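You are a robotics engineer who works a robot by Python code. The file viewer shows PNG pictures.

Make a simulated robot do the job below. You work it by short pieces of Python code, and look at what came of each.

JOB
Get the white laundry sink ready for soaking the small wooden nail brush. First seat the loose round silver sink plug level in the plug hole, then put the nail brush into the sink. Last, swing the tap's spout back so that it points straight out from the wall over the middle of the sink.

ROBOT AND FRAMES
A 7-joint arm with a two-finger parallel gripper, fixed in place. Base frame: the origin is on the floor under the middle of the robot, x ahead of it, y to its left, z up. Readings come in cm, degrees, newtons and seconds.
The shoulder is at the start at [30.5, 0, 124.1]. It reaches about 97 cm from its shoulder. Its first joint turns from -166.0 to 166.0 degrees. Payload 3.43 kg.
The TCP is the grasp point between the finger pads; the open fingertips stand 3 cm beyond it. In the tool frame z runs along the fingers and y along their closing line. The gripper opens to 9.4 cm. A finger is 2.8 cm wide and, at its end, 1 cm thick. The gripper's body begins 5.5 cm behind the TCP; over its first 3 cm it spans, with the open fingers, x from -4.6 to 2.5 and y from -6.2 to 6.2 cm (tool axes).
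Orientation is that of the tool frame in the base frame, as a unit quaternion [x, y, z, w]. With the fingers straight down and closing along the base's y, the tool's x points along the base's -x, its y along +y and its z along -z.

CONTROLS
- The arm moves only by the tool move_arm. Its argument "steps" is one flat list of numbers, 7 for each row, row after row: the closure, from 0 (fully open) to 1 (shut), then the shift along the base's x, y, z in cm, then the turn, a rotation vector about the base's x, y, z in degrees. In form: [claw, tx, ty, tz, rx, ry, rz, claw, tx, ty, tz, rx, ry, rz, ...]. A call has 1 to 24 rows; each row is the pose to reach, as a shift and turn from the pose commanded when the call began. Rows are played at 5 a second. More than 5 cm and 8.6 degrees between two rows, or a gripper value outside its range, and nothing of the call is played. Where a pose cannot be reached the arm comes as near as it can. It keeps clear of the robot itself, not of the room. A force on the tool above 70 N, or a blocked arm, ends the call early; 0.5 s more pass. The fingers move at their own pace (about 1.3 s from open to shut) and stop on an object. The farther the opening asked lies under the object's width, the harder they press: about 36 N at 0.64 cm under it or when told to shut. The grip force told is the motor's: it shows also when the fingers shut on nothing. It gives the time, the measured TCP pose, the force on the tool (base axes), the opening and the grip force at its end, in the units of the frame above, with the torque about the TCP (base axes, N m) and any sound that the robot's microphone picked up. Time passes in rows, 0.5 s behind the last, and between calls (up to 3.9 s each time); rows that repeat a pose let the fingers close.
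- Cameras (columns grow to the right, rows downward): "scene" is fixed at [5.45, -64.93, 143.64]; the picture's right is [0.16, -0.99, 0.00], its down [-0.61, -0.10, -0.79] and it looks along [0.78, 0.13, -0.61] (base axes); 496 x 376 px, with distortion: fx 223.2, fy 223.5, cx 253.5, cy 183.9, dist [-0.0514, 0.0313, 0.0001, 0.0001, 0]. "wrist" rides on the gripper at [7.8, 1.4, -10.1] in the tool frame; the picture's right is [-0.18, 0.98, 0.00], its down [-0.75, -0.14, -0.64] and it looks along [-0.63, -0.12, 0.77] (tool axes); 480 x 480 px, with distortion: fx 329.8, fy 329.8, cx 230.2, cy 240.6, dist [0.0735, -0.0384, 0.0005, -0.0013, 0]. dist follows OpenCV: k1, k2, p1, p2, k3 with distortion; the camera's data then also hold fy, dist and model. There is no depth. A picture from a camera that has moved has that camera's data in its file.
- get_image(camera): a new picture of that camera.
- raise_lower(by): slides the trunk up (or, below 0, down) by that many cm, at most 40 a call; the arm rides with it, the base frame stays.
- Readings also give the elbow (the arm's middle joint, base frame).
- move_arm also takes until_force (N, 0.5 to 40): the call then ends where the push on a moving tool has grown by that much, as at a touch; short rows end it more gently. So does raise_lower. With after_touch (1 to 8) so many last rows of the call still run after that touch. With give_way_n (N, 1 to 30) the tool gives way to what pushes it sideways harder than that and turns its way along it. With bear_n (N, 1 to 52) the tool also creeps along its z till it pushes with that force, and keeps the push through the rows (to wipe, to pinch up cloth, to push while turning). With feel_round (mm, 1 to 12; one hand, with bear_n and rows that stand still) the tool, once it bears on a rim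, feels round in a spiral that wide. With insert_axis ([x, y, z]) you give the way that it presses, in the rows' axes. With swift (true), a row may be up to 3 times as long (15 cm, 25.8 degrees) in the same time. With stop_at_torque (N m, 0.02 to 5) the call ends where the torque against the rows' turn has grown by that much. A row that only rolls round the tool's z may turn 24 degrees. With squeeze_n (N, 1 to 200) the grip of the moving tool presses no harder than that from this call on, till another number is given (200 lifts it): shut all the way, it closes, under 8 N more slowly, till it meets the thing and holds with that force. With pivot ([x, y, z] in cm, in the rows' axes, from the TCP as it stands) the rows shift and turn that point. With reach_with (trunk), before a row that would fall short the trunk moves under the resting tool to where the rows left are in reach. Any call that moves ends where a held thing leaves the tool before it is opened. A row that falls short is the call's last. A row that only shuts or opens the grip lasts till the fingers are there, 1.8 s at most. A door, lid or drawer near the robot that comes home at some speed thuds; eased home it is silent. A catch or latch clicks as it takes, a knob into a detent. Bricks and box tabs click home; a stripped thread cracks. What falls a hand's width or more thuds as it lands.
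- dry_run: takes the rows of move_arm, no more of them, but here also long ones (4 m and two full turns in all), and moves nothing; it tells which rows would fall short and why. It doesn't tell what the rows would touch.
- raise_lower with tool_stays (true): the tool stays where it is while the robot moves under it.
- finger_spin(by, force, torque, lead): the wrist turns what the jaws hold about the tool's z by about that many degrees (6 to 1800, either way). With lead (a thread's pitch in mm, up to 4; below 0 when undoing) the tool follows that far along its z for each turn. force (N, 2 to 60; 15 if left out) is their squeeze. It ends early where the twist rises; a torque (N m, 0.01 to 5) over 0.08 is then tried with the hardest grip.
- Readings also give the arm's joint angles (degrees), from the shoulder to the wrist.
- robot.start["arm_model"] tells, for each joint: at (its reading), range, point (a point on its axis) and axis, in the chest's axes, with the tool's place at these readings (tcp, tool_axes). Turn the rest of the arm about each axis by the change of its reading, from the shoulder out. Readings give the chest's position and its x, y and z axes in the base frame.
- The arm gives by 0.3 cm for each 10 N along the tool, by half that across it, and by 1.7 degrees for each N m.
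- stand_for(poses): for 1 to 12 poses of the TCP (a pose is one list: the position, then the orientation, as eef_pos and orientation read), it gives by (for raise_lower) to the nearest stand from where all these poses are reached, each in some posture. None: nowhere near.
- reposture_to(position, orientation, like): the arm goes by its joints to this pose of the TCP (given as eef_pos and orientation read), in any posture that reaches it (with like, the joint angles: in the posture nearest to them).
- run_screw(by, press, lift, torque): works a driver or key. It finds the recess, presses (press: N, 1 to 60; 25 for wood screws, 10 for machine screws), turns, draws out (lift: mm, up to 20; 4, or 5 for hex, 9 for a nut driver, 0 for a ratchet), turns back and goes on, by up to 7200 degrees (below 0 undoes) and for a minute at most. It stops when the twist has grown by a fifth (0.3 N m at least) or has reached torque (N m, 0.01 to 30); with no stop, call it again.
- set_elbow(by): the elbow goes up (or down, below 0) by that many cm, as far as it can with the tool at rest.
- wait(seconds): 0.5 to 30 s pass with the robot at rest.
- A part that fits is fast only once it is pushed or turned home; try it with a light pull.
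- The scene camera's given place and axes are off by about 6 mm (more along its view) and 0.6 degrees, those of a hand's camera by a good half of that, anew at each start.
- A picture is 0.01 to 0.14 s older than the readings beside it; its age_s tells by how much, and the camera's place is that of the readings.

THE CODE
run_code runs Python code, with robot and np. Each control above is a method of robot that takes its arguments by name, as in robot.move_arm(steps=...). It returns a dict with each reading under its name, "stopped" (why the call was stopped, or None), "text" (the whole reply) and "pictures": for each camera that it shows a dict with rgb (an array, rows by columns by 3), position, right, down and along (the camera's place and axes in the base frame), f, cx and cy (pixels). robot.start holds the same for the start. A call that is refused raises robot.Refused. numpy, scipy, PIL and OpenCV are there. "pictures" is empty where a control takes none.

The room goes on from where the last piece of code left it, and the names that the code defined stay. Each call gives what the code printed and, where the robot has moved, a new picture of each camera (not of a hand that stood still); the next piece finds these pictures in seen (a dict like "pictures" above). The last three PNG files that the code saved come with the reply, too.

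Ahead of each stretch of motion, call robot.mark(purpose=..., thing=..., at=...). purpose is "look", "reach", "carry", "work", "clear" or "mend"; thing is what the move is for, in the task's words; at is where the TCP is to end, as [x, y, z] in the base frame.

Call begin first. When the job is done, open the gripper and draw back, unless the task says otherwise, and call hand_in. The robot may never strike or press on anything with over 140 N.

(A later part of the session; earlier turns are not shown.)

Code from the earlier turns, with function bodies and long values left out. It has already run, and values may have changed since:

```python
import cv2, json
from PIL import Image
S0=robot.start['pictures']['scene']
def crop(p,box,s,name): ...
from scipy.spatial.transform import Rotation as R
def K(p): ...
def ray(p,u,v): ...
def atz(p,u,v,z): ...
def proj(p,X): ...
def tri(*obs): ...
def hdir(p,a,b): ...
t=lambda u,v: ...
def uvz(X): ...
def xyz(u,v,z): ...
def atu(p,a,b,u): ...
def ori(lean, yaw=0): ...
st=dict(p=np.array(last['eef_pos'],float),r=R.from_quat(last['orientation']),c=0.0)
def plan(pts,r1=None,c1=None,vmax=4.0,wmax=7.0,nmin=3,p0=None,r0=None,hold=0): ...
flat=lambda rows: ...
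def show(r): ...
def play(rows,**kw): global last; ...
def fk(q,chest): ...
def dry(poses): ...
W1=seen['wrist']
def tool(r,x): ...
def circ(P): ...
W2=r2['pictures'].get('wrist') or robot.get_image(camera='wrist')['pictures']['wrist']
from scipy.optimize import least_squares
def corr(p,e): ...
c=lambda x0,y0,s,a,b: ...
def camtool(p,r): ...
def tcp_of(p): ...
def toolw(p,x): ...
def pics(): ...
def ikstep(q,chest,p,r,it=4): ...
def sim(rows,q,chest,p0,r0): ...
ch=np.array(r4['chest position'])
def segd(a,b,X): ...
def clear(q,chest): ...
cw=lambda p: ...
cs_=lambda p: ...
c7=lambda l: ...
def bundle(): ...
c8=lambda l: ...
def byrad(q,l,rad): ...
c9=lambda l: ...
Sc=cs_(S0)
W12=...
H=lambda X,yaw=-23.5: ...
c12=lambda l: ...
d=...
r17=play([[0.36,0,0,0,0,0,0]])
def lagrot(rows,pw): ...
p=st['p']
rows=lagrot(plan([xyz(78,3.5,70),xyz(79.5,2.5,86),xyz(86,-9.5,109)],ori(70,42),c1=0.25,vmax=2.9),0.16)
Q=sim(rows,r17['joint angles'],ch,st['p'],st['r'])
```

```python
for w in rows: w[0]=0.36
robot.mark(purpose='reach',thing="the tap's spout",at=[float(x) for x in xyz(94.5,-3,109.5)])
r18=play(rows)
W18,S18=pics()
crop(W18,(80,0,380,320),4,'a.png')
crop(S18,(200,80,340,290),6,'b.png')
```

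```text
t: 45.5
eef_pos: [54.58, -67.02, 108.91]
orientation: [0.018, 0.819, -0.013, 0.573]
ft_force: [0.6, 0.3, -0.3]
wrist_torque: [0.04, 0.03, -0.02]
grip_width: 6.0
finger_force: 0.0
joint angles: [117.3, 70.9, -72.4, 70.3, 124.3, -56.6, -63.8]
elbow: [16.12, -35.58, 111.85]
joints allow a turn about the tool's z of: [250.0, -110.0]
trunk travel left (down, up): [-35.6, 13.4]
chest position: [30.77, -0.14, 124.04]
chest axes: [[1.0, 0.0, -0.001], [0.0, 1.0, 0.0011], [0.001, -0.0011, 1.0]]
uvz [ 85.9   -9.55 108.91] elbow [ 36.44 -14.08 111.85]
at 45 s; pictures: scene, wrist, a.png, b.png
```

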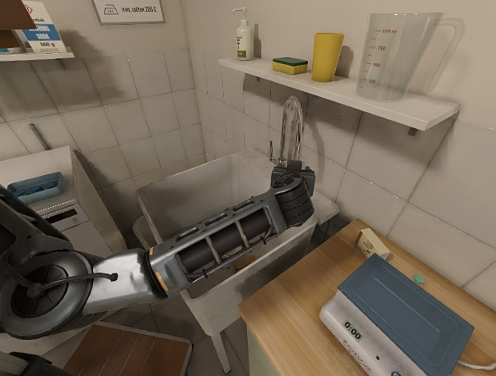

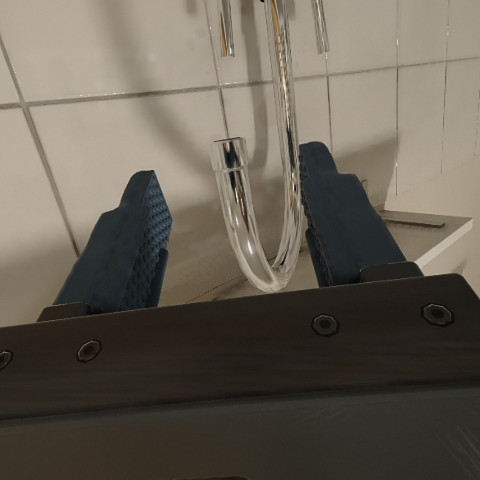

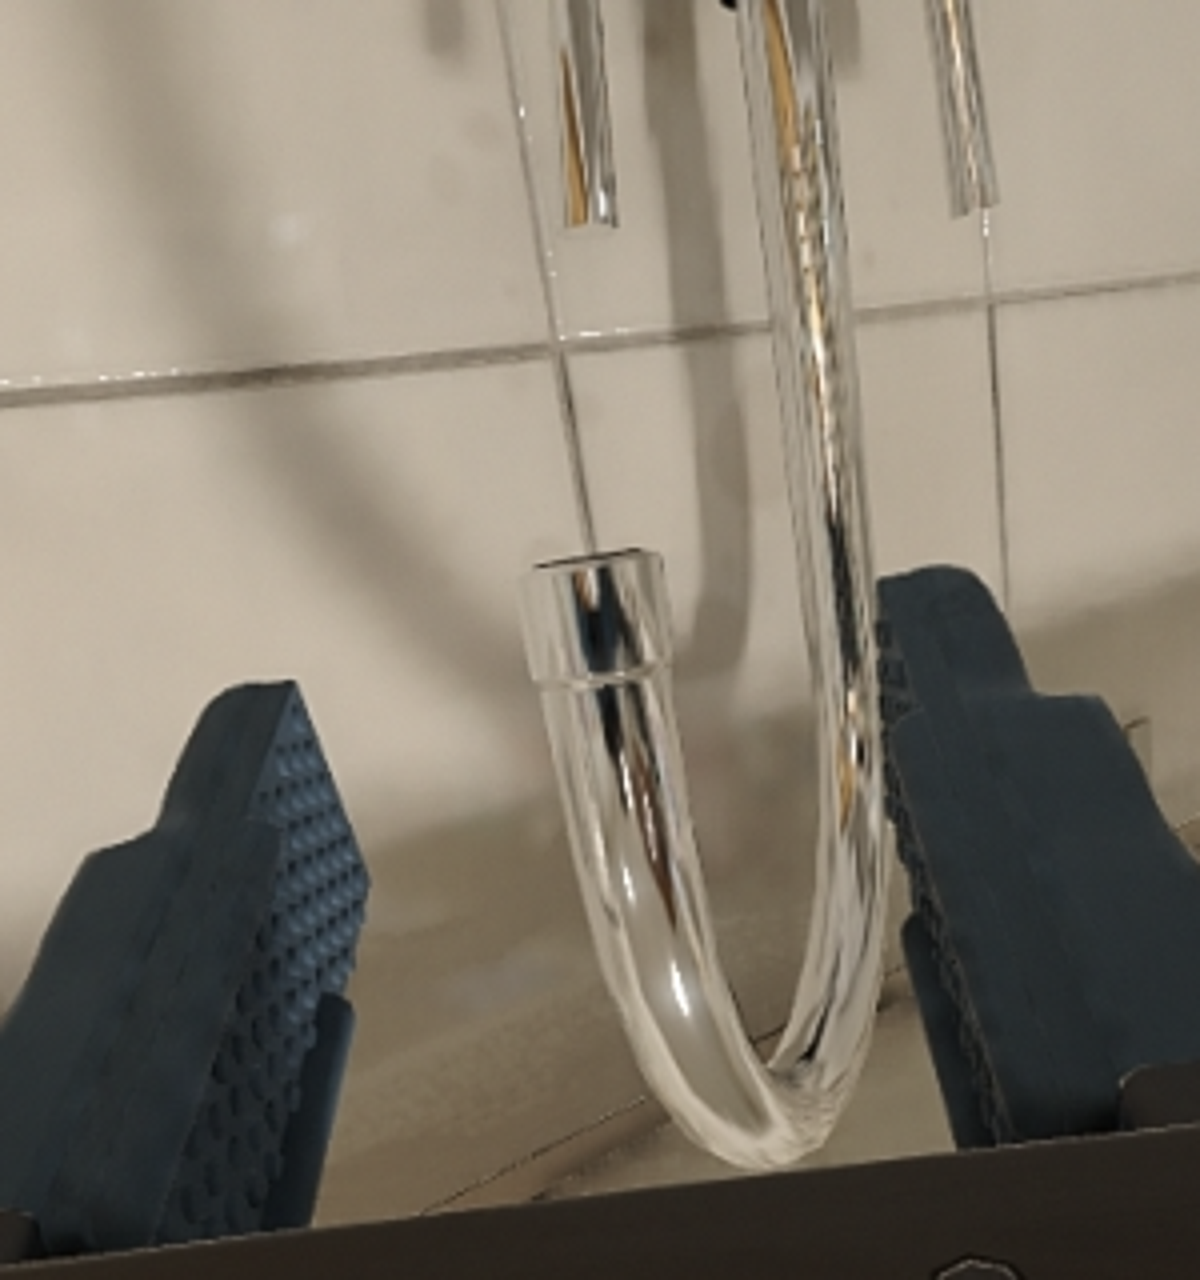

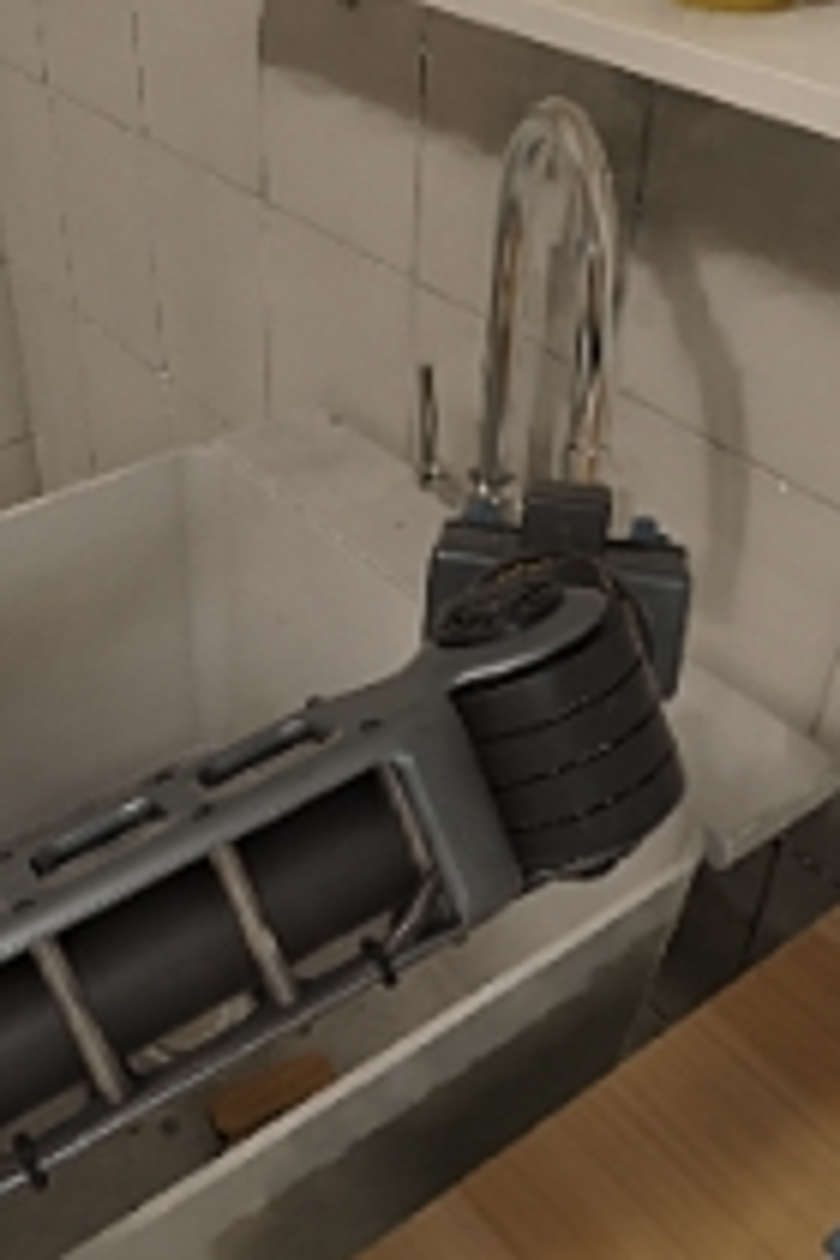

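```python
c18=lambda a,b:c(80,0,4,a,b); cS=lambda a,b:c(262,88,11,a,b)
q18=cw(W18)
for n,obs in dict(tip=[(q18,*c18(590,563)),(Sc,*cS(390,783))],step=[(q18,*c18(604,672)),(Sc,*cS(395,733))],leverL=[(q18,*c18(975,210)),(Sc,*cS(98,583))],
      tile=[(q18,*c18(990,298)),(Sc,*cS(80,432))]).items():
    X,e=tri(*obs);print(n,uvz(X),e)
# tap axis: vertical line from several views
def vline(obs):
    A=[];b=[]
    for q,uv in obs:
        o,d=ray(q,*uv);o=uvz(o);d=uvz(d);n=np.array([-d[1],d[0]]);n/=np.linalg.norm(n);A.append(n);b.append(n@o[:2])
    s=np.linalg.lstsq(np.array(A),np.array(b),rcond=None)[0];return s,np.array(A)@s-b
print('axis',vline([(q18,c18(782,10)),(q18,c18(813,320)),(q18,c18(835,550)),(cw(W1),t(84,860)),(cw(W1),t(118,620)),(cw(W1),t(125,598)),(Sc,cS(220,720)),(Sc,cS(205,955))]))
# spout centre line model
cl=[(q18,c18(a,b)) for a,b in [(782,10),(813,320),(835,550),(849,750),(848,900),(830,1030),(702,1060),(660,930),(628,800),(606,690)]]+[(Sc,cS(a,b)) for a,b in [(220,720),(238,450),(255,260),(285,165),(335,112),(385,165),(412,270),(415,400),(407,560),(397,720)]]+[(cw(W1),t(84,860)),(cw(W1),t(118,620))]
def spout(x):
    au,av,ph,Rr,zc,zt=x;d=np.array([-np.cos(np.radians(ph)),-np.sin(np.radians(ph))])
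    prof=[(0,z) for z in np.linspace(86,zc,200)]+[(Rr-Rr*np.cos(a),zc+Rr*np.sin(a)) for a in np.linspace(0,np.pi,300)]+[(2*Rr,z) for z in np.linspace(zc,zt,80)]
    return np.array([xyz(au+d[0]*s,av+d[1]*s,z) for s,z in prof])
def dpoly(P,uv):
    a=P[:-1];b=P[1:];L=((b-a)**2).sum(1)+1e-9;s=np.clip(((uv-a)*(b-a)).sum(1)/L,0,1);return np.linalg.norm(a+s[:,None]*(b-a)-uv,axis=1).min()
def fs(x):
    X=spout(x);return np.r_[[dpoly(proj(q,X),np.array(uv))*(2 if q['f']<300 else 1) for q,uv in cl],proj(q18,X[-1])[0]-c18(590,563),2*(proj(Sc,X[-1])[0]-cS(390,783))]
s=least_squares(fs,[104.5,14.5,61,9,112,105]);print(s.x,s.fun,uvz(spout(s.x)[-1]));sp=s.x
print('wall dir',hdir(Sc,t(657,181),t(1277,368)),hdir(Sc,t(1040,503),t(1487,745)),hdir(Sc,t(713,917),t(1073,655))-90,hdir(cw(W1),t(495,622),t(920,558)),hdir(cw(W2),c(120,30,5,2,772),c(120,30,5,780,648)),hdir(cw(W12),*c12([(662,2),(1060,760)]))-90,hdir(cw(W12),*c12([(250,2),(2,232)])))
```

```text
tip [ 94.75  -2.36 106.42] [0.04, 0.04]
step [ 94.53  -2.56 108.2 ] [0.0, 0.0]
leverL [104.62  21.83  99.53] [0.08, 0.08]
tile [110.17  29.84 101.3 ] [0.08, 0.08]
axis (array([104.5 ,  14.27]), array([ 0.11,  0.09,  0.1 , -0.05,  0.07, -0.02, -0.25, -0.06]))
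[104.55  14.24  59.57   9.51 111.83 106.41] [ 0.53  0.31  0.43  1.46  1.54  1.47  1.52  1.55  0.56  1.51  1.51  2.45
  2.76  1.63  0.87  0.89  0.95  0.76  1.55  0.32  0.48  1.08  0.23 -0.37
 -0.45 -0.98] [ 94.93  -2.15 106.41]
wall dir 45.097695200769714 44.85039824844398 45.22925713297829 45.51920656129238 45.065368263875314 45.21925851167492 45.52940263568015
at 45 s; pictures: none, as the robot has not moved
```

```python
cur=tcp_of(W18)[0];print(uvz(cur),uvz(st['p']))
rows=plan([st['p']+xyz(93.9,-3.1,110.6)-cur],c1=0.48,vmax=2.5)
d=robot.dry_run(steps=flat(rows))['text'];print(d)
if 'every row' in d:
    r19=play(rows)
    W19,S19=pics()
    print(uvz(tcp_of(W19)[0]),proj(cw(W19),[xyz(94.75,-2.35,106.4),xyz(94.75,-2.35,110.2),toolw(W19,[0,0,1.2])]))
    crop(W19,(80,0,380,320),4,'a.png')
```

```text
[ 85.97  -9.56 108.96] [ 86.   -9.5 109. ]
every row is in reach
t: 47.3
eef_pos: [64.95, -68.09, 110.6]
orientation: [0.018, 0.82, -0.01, 0.572]
ft_force: [0.2, -0.7, -0.5]
wrist_torque: [0.02, 0.03, 0.03]
grip_width: 4.96
finger_force: 0.0
joint angles: [105.3, 74.6, -72.6, 62.5, 124.8, -51.7, -61.8]
elbow: [23.79, -38.46, 114.86]
joints allow a turn about the tool's z of: [250.0, -110.0]
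trunk travel left (down, up): [-35.6, 13.4]
chest position: [30.79, -0.15, 124.05]
chest axes: [[1.0, 0.0, -0.0011], [0.0, 1.0, 0.0011], [0.0011, -0.0011, 1.0]]
uvz [ 94.05  -3.04 110.6 ] elbow [ 43.93 -10.76 114.86]
[ 94.04  -3.   110.55] [[210.51 110.27]
 [228.79 210.79]
 [228.55 208.23]]
at 47 s; pictures: scene, wrist, a.png
```

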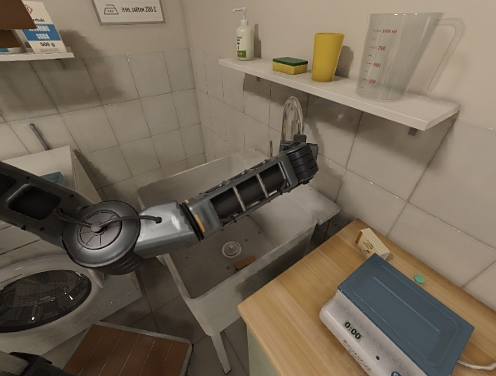

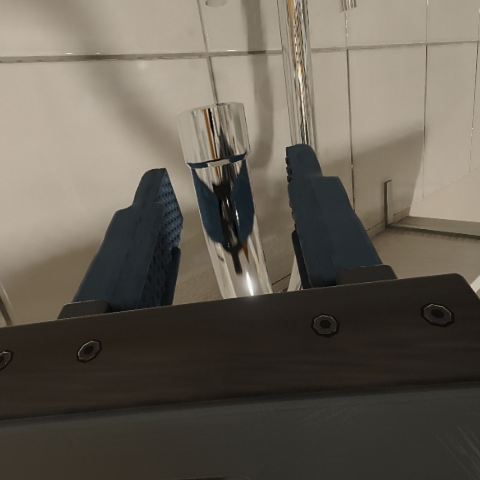

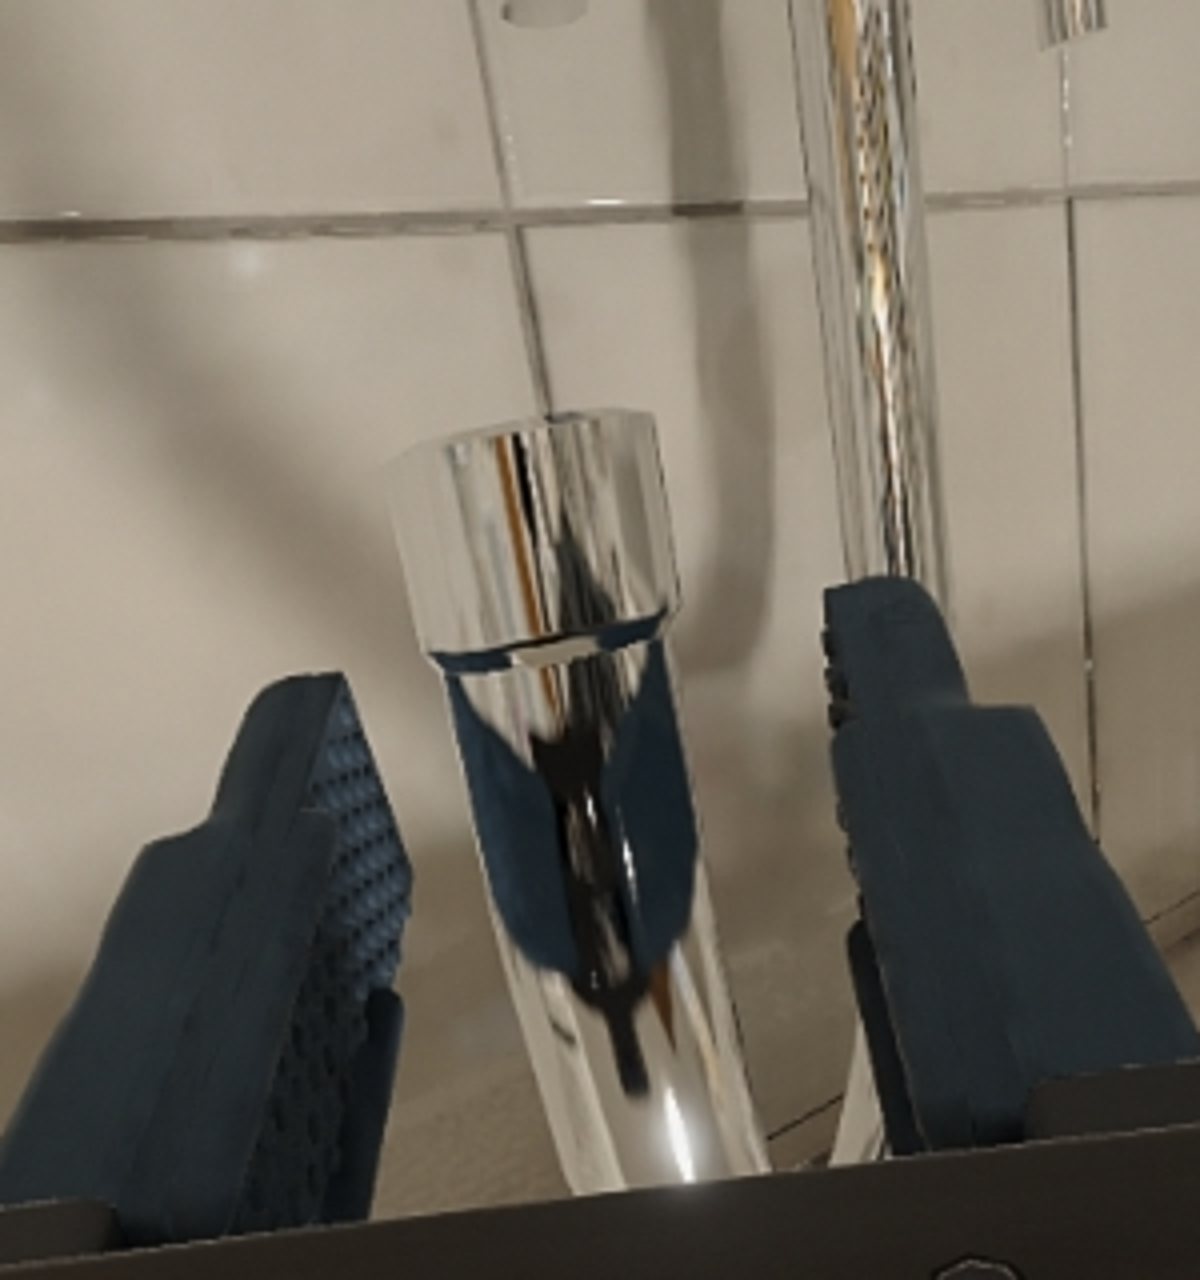

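```python
print('tip',uvz(tri((q18,*c18(590,563)),(Sc,*cS(390,783)),(cw(W19),*c18(518,438)))[0]))
print('axis',vline([(cw(W19),c18(850,10)),(cw(W19),c18(895,550)),(q18,c18(782,10)),(q18,c18(835,550)),(cw(W1),t(84,860)),(cw(W1),t(118,620)),(Sc,cS(220,720))]))
AX=xyz(104.5,14.35,0);cur=(tcp_of(W19)[0]+np.array(r19['eef_pos']))/2
n=20;w=np.minimum(1,np.minimum(np.arange(n)+.7,n-np.arange(n)-.5)/3);ss=np.cumsum(w)/w.sum()
arc=[[1,*(R.from_rotvec([0,0,-59.9*s],degrees=True).apply(cur-AX)+AX-cur),0,0,-59.9*s] for s in ss]
Q=sim(arc,r19['joint angles'],ch,st['p'],st['r']);print(Q[-1],clear(Q[-1],ch),clear(Q[10],ch))
d=robot.dry_run(steps=flat(arc))['text'];print(d)
if 'every row' in d:
    r20=play([[1,0,0,0,0,0,0]],squeeze_n=10)
    if not r20['stopped'] and 1.5<r20['grip_width']<2.8:
        robot.mark(purpose='work',thing="swing the tap's spout over the middle of the sink",at=[float(x) for x in cur+np.array(arc[-1][1:4])])
        r21=play(arc,until_force=20)
    W21,S21=pics()
```

```text
tip [ 94.78  -2.35 106.39]
axis (array([104.53,  14.24]), array([ 0.05,  0.1 ,  0.07,  0.07, -0.05,  0.07, -0.29]))
[ 97.21  51.38 -70.87 121.07  -1.52 -85.86  52.75] (np.float64(16.0), np.float64(16.0), np.float64(18.5), array([44.39, -2.15, 99.84])) (np.float64(23.7), np.float64(22.9), np.float64(21.8), array([ 36.65, -10.64, 103.94]))
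every row is in reach
t: 50.0
eef_pos: [64.78, -68.06, 110.65]
orientation: [0.018, 0.82, -0.013, 0.572]
ft_force: [-1.9, 0.1, 0.1]
mean force: [-0.39, -0.14, 0.17]
wrist_torque: [-0.03, 0.0, -0.03]
grip_width: 2.33
finger_force: 8.5
joint angles: [105.4, 74.4, -72.4, 62.6, 124.5, -51.7, -61.8]
elbow: [23.68, -38.62, 114.39]
joints allow a turn about the tool's z of: [250.0, -110.0]
trunk travel left (down, up): [-35.6, 13.4]
chest position: [30.77, -0.15, 124.06]
chest axes: [[1.0, 0.0, -0.001], [0.0, 1.0, 0.0011], [0.001, -0.0011, 1.0]]
uvz [ 93.91  -3.14 110.65] elbow [ 43.96 -10.95 114.39]
t: 58.9
eef_pos: [70.38, -48.6, 110.71]
orientation: [0.422, 0.701, -0.298, 0.492]
ft_force: [1.9, -2.0, 2.7]
wrist_torque: [-0.01, -0.04, -0.02]
grip_width: 2.33
finger_force: 8.0
joint angles: [100.2, 60.1, -78.7, 120.9, 2.0, -85.3, 62.7]
elbow: [27.79, -35.36, 104.6]
joints allow a turn about the tool's z of: [160.0, -140.0]
trunk travel left (down, up): [-35.6, 13.4]
chest position: [30.8, -0.11, 124.0]
chest axes: [[1.0, -0.0001, -0.0012], [0.0001, 1.0, 0.0008], [0.0012, -0.0008, 1.0]]
uvz [ 84.26  14.67 110.71] elbow [ 44.61  -5.74 104.6 ]
at 59 s; pictures: scene, wrist
```

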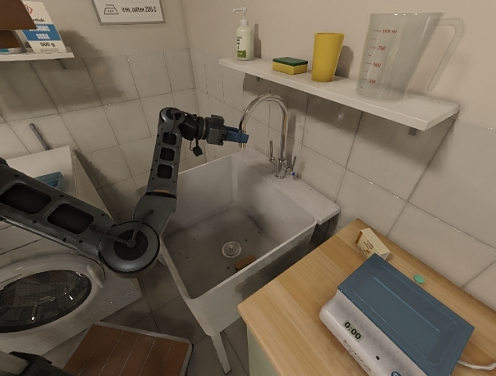

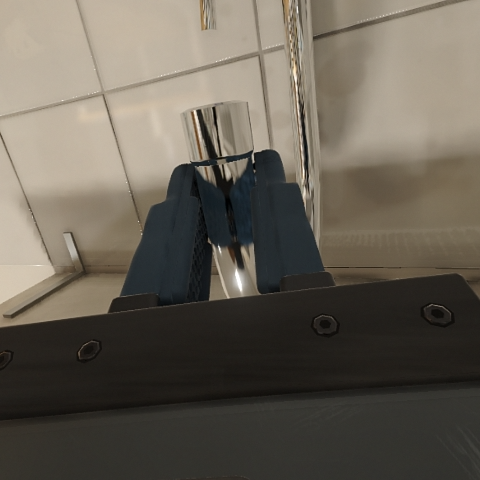

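```python
q21=cw(W21)
g1=uvz(tool(r21,[0,0,1.15]));g2=uvz(toolw(W21,[0,0,1.15]));print(g1,g2)
print('tip v',uvz(atu(q21,214,107,85.35)),'riser v',uvz(atu(q21,296.5,2,104.53)),uvz(atu(q21,307,140,104.53)))
print('angle to wall normal',np.degrees(np.arctan2(14.3-(g1[1]+g2[1])/2,104.53-(g1[0]+g2[0])/2))+0.3)
im=cv2.resize(S21['rgb'],None,fx=4,fy=4,interpolation=cv2.INTER_CUBIC).copy()
x=sp.copy();x[2]=-0.3
for u_,v_ in proj(Sc,spout(x))[::12]: cv2.circle(im,(int((u_+.5)*4),int((v_+.5)*4)),2,(255,0,0),-1)
Image.fromarray(im[320:1150,700:1400]).save('b.png')
crop(W21,(80,0,380,320),4,'a.png')
```

```text
[ 85.29  14.34 110.32] [ 85.35  14.28 110.3 ]
tip v [ 85.35  14.4  106.46] riser v [104.53  14.34  99.52] [104.53  14.35 109.76]
angle to wall normal 0.28297922051962027
at 59 s; pictures: b.png, a.png
```

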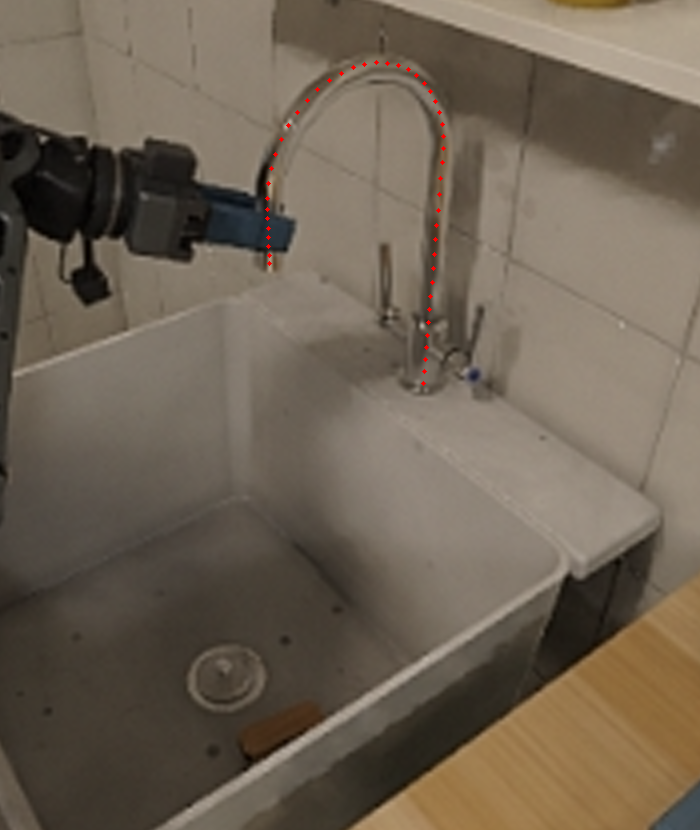

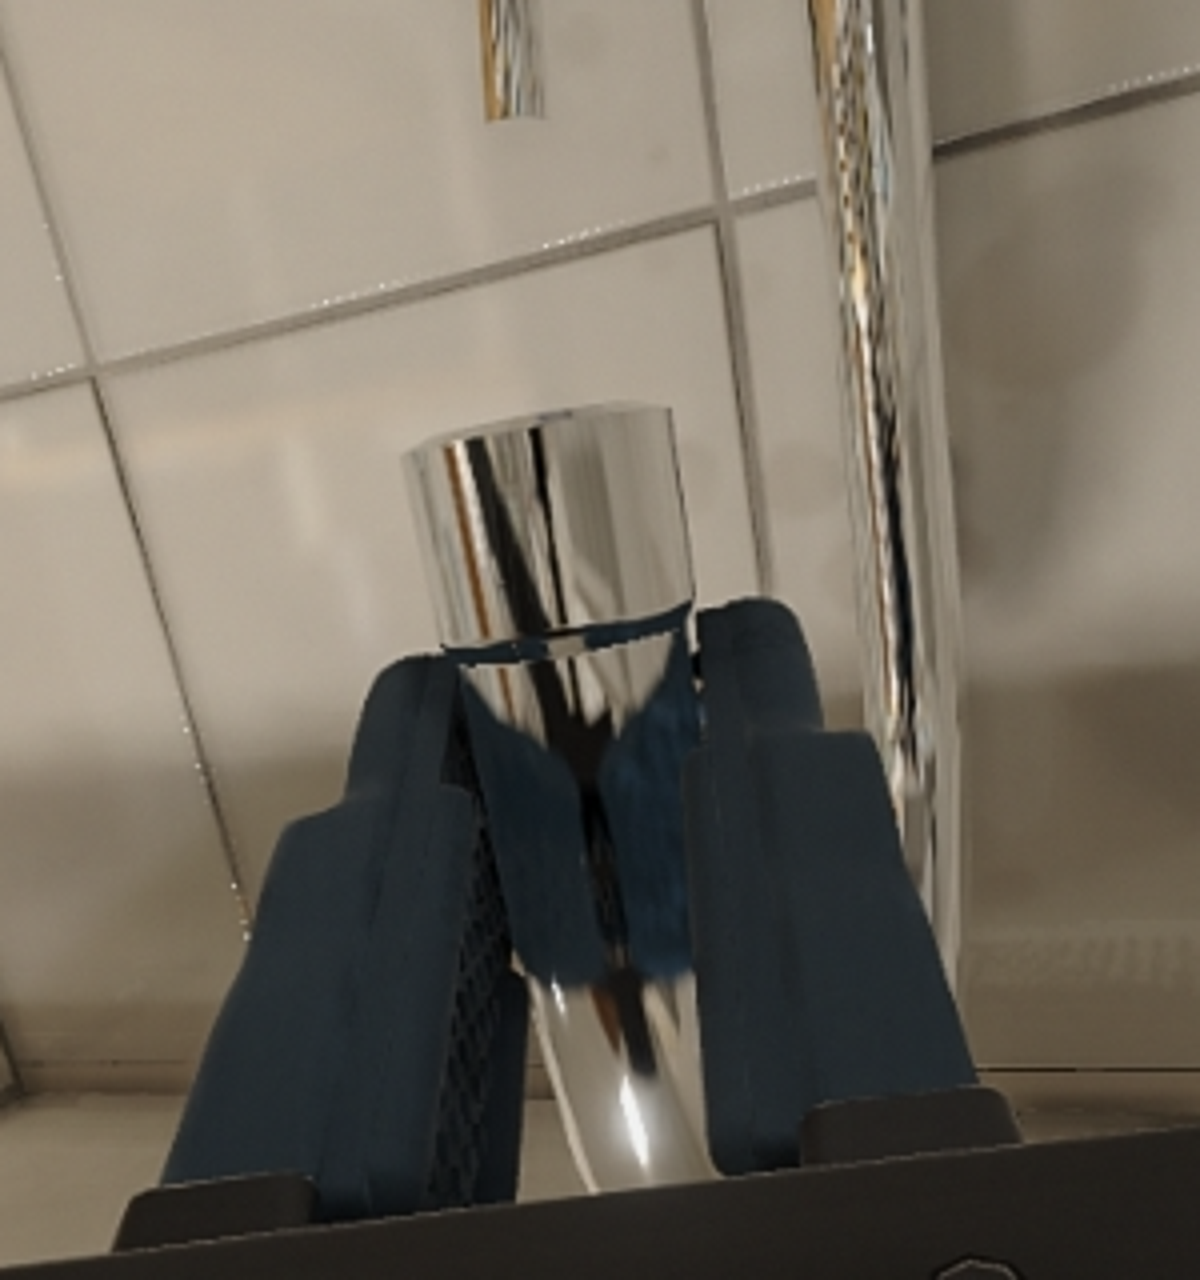

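```python
tgt=xyz(71,18.8,113)
st_c=st['c'];st['c']=0.3
back=plan([tgt],ori(52,-18),c1=0.0,vmax=3);st['c']=st_c
rows=[[0.5,0,0,0,0,0,0],[0.4,0,0,0,0,0,0],[0.3,0,0,0,0,0,0],[0.3,0,0,0,0,0,0],[0.3,0,0,0,0,0,0]]+back
Q=sim(back,r21['joint angles'],ch,st['p'],st['r']);print(Q[-1],clear(Q[-1],ch))
d=robot.dry_run(steps=flat(rows))['text'];print(d)
if 'every row' in d and min(clear(Q[-1],ch)[:3])>13:
    robot.mark(purpose='clear',thing="the tap's spout",at=[float(x) for x in tgt])
    r22=play(rows)
    W22,S22=pics()
    im=cv2.resize(S22['rgb'],None,fx=4,fy=4,interpolation=cv2.INTER_CUBIC).copy()
    Image.fromarray(im[320:1150,700:1400]).save('b.png')
    im=cv2.resize(W22['rgb'],None,fx=2,fy=2,interpolation=cv2.INTER_CUBIC).copy()
    x=sp.copy();x[1]=14.35;x[2]=-0.3
    for u_,v_ in proj(cw(W22),spout(x))[::12]: cv2.circle(im,(int((u_+.5)*2),int((v_+.5)*2)),2,(255,0,0),-1)
    Image.fromarray(im).save('a.png')
    Image.fromarray(np.hstack([S0['rgb'],S22['rgb']])).resize((1984,752),Image.BICUBIC).save('c.png')
```

```text
[  96.36   60.6   -69.25  139.51   23.52 -116.56   64.87] (np.float64(20.2), np.float64(20.2), np.float64(25.7), array([ 46.86,  -4.6 , 105.41]))
every row is in reach
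t: 63.2
eef_pos: [64.11, -36.39, 112.91]
orientation: [0.465, 0.769, -0.228, 0.375]
ft_force: [1.1, -0.7, -0.9]
wrist_torque: [0.0, 0.02, 0.01]
grip_width: 9.31
finger_force: 0.0
joint angles: [97.5, 63.1, -71.2, 139.3, 25.2, -115.0, 67.6]
elbow: [29.46, -36.77, 107.07]
joints allow a turn about the tool's z of: [100.0, -140.0]
trunk travel left (down, up): [-35.6, 13.4]
chest position: [30.8, -0.09, 124.05]
chest axes: [[1.0, 0.0001, -0.0012], [-0.0001, 1.0, 0.0007], [0.0012, -0.0007, 1.0]]
uvz [ 71.23  18.98 112.91] elbow [ 46.78  -5.58 107.07]
at 63 s; pictures: scene, wrist, b.png, a.png, c.png
```

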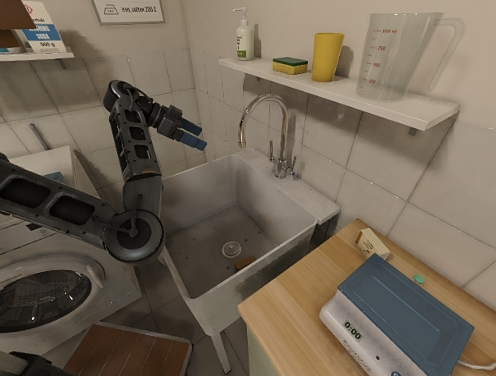

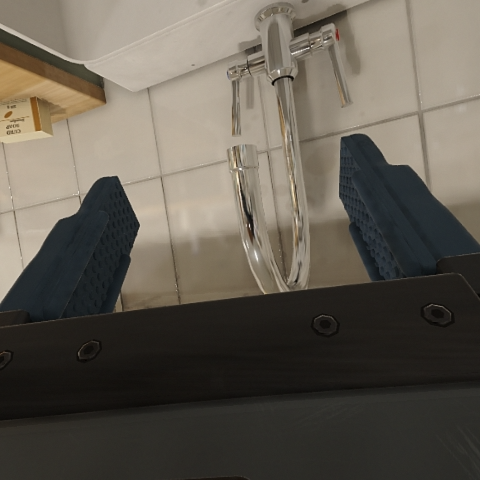

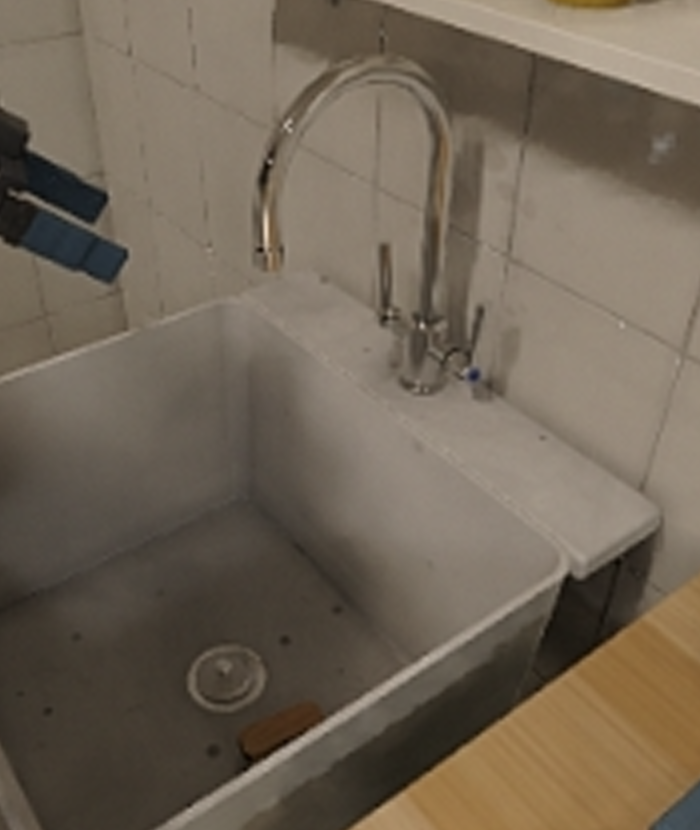

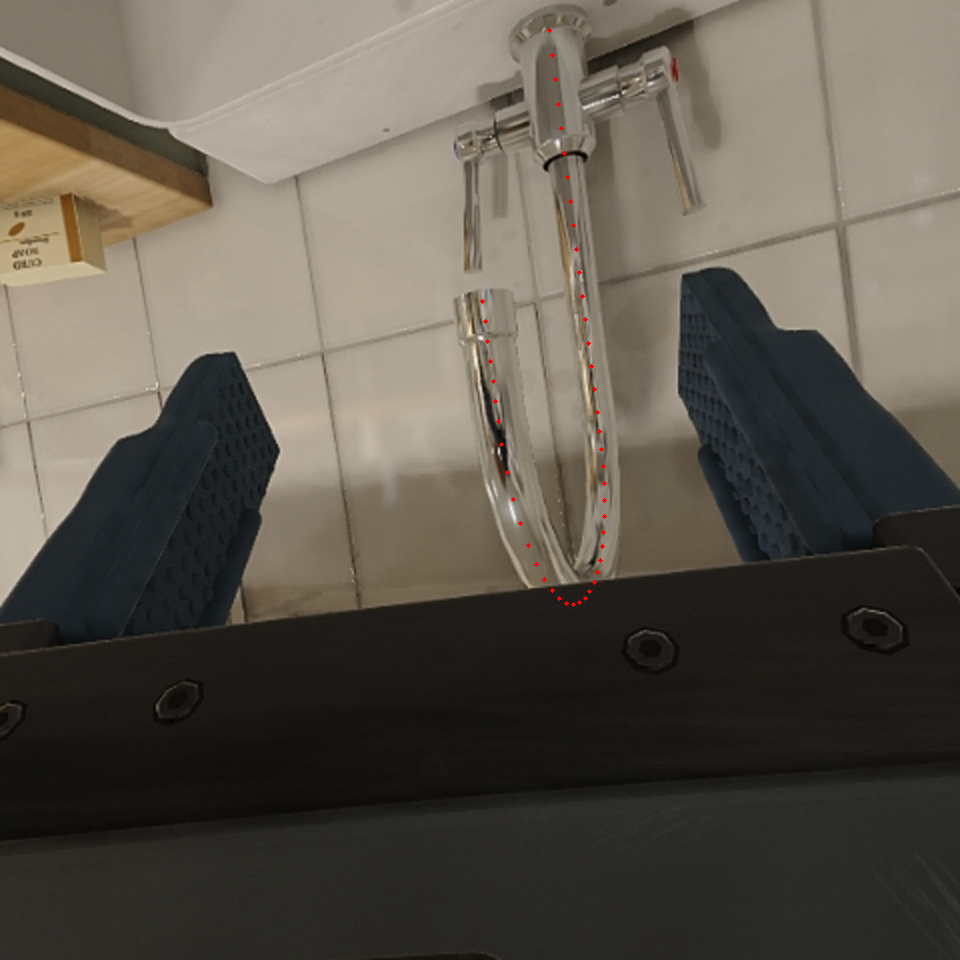

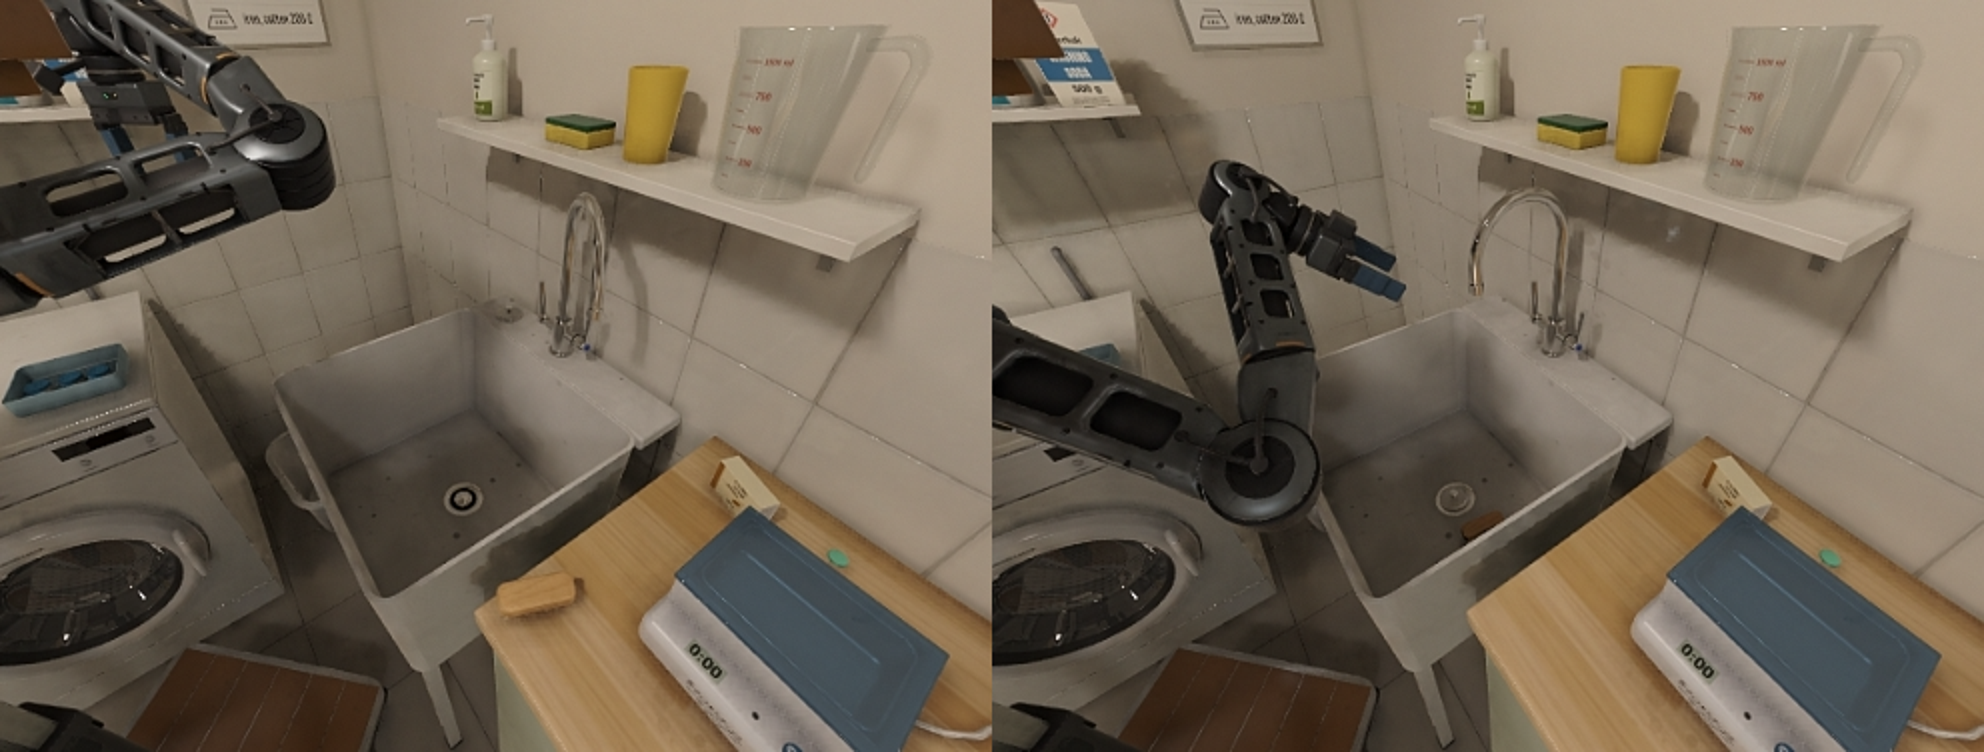

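Request:
hand_in()

```text
Handed in.
```

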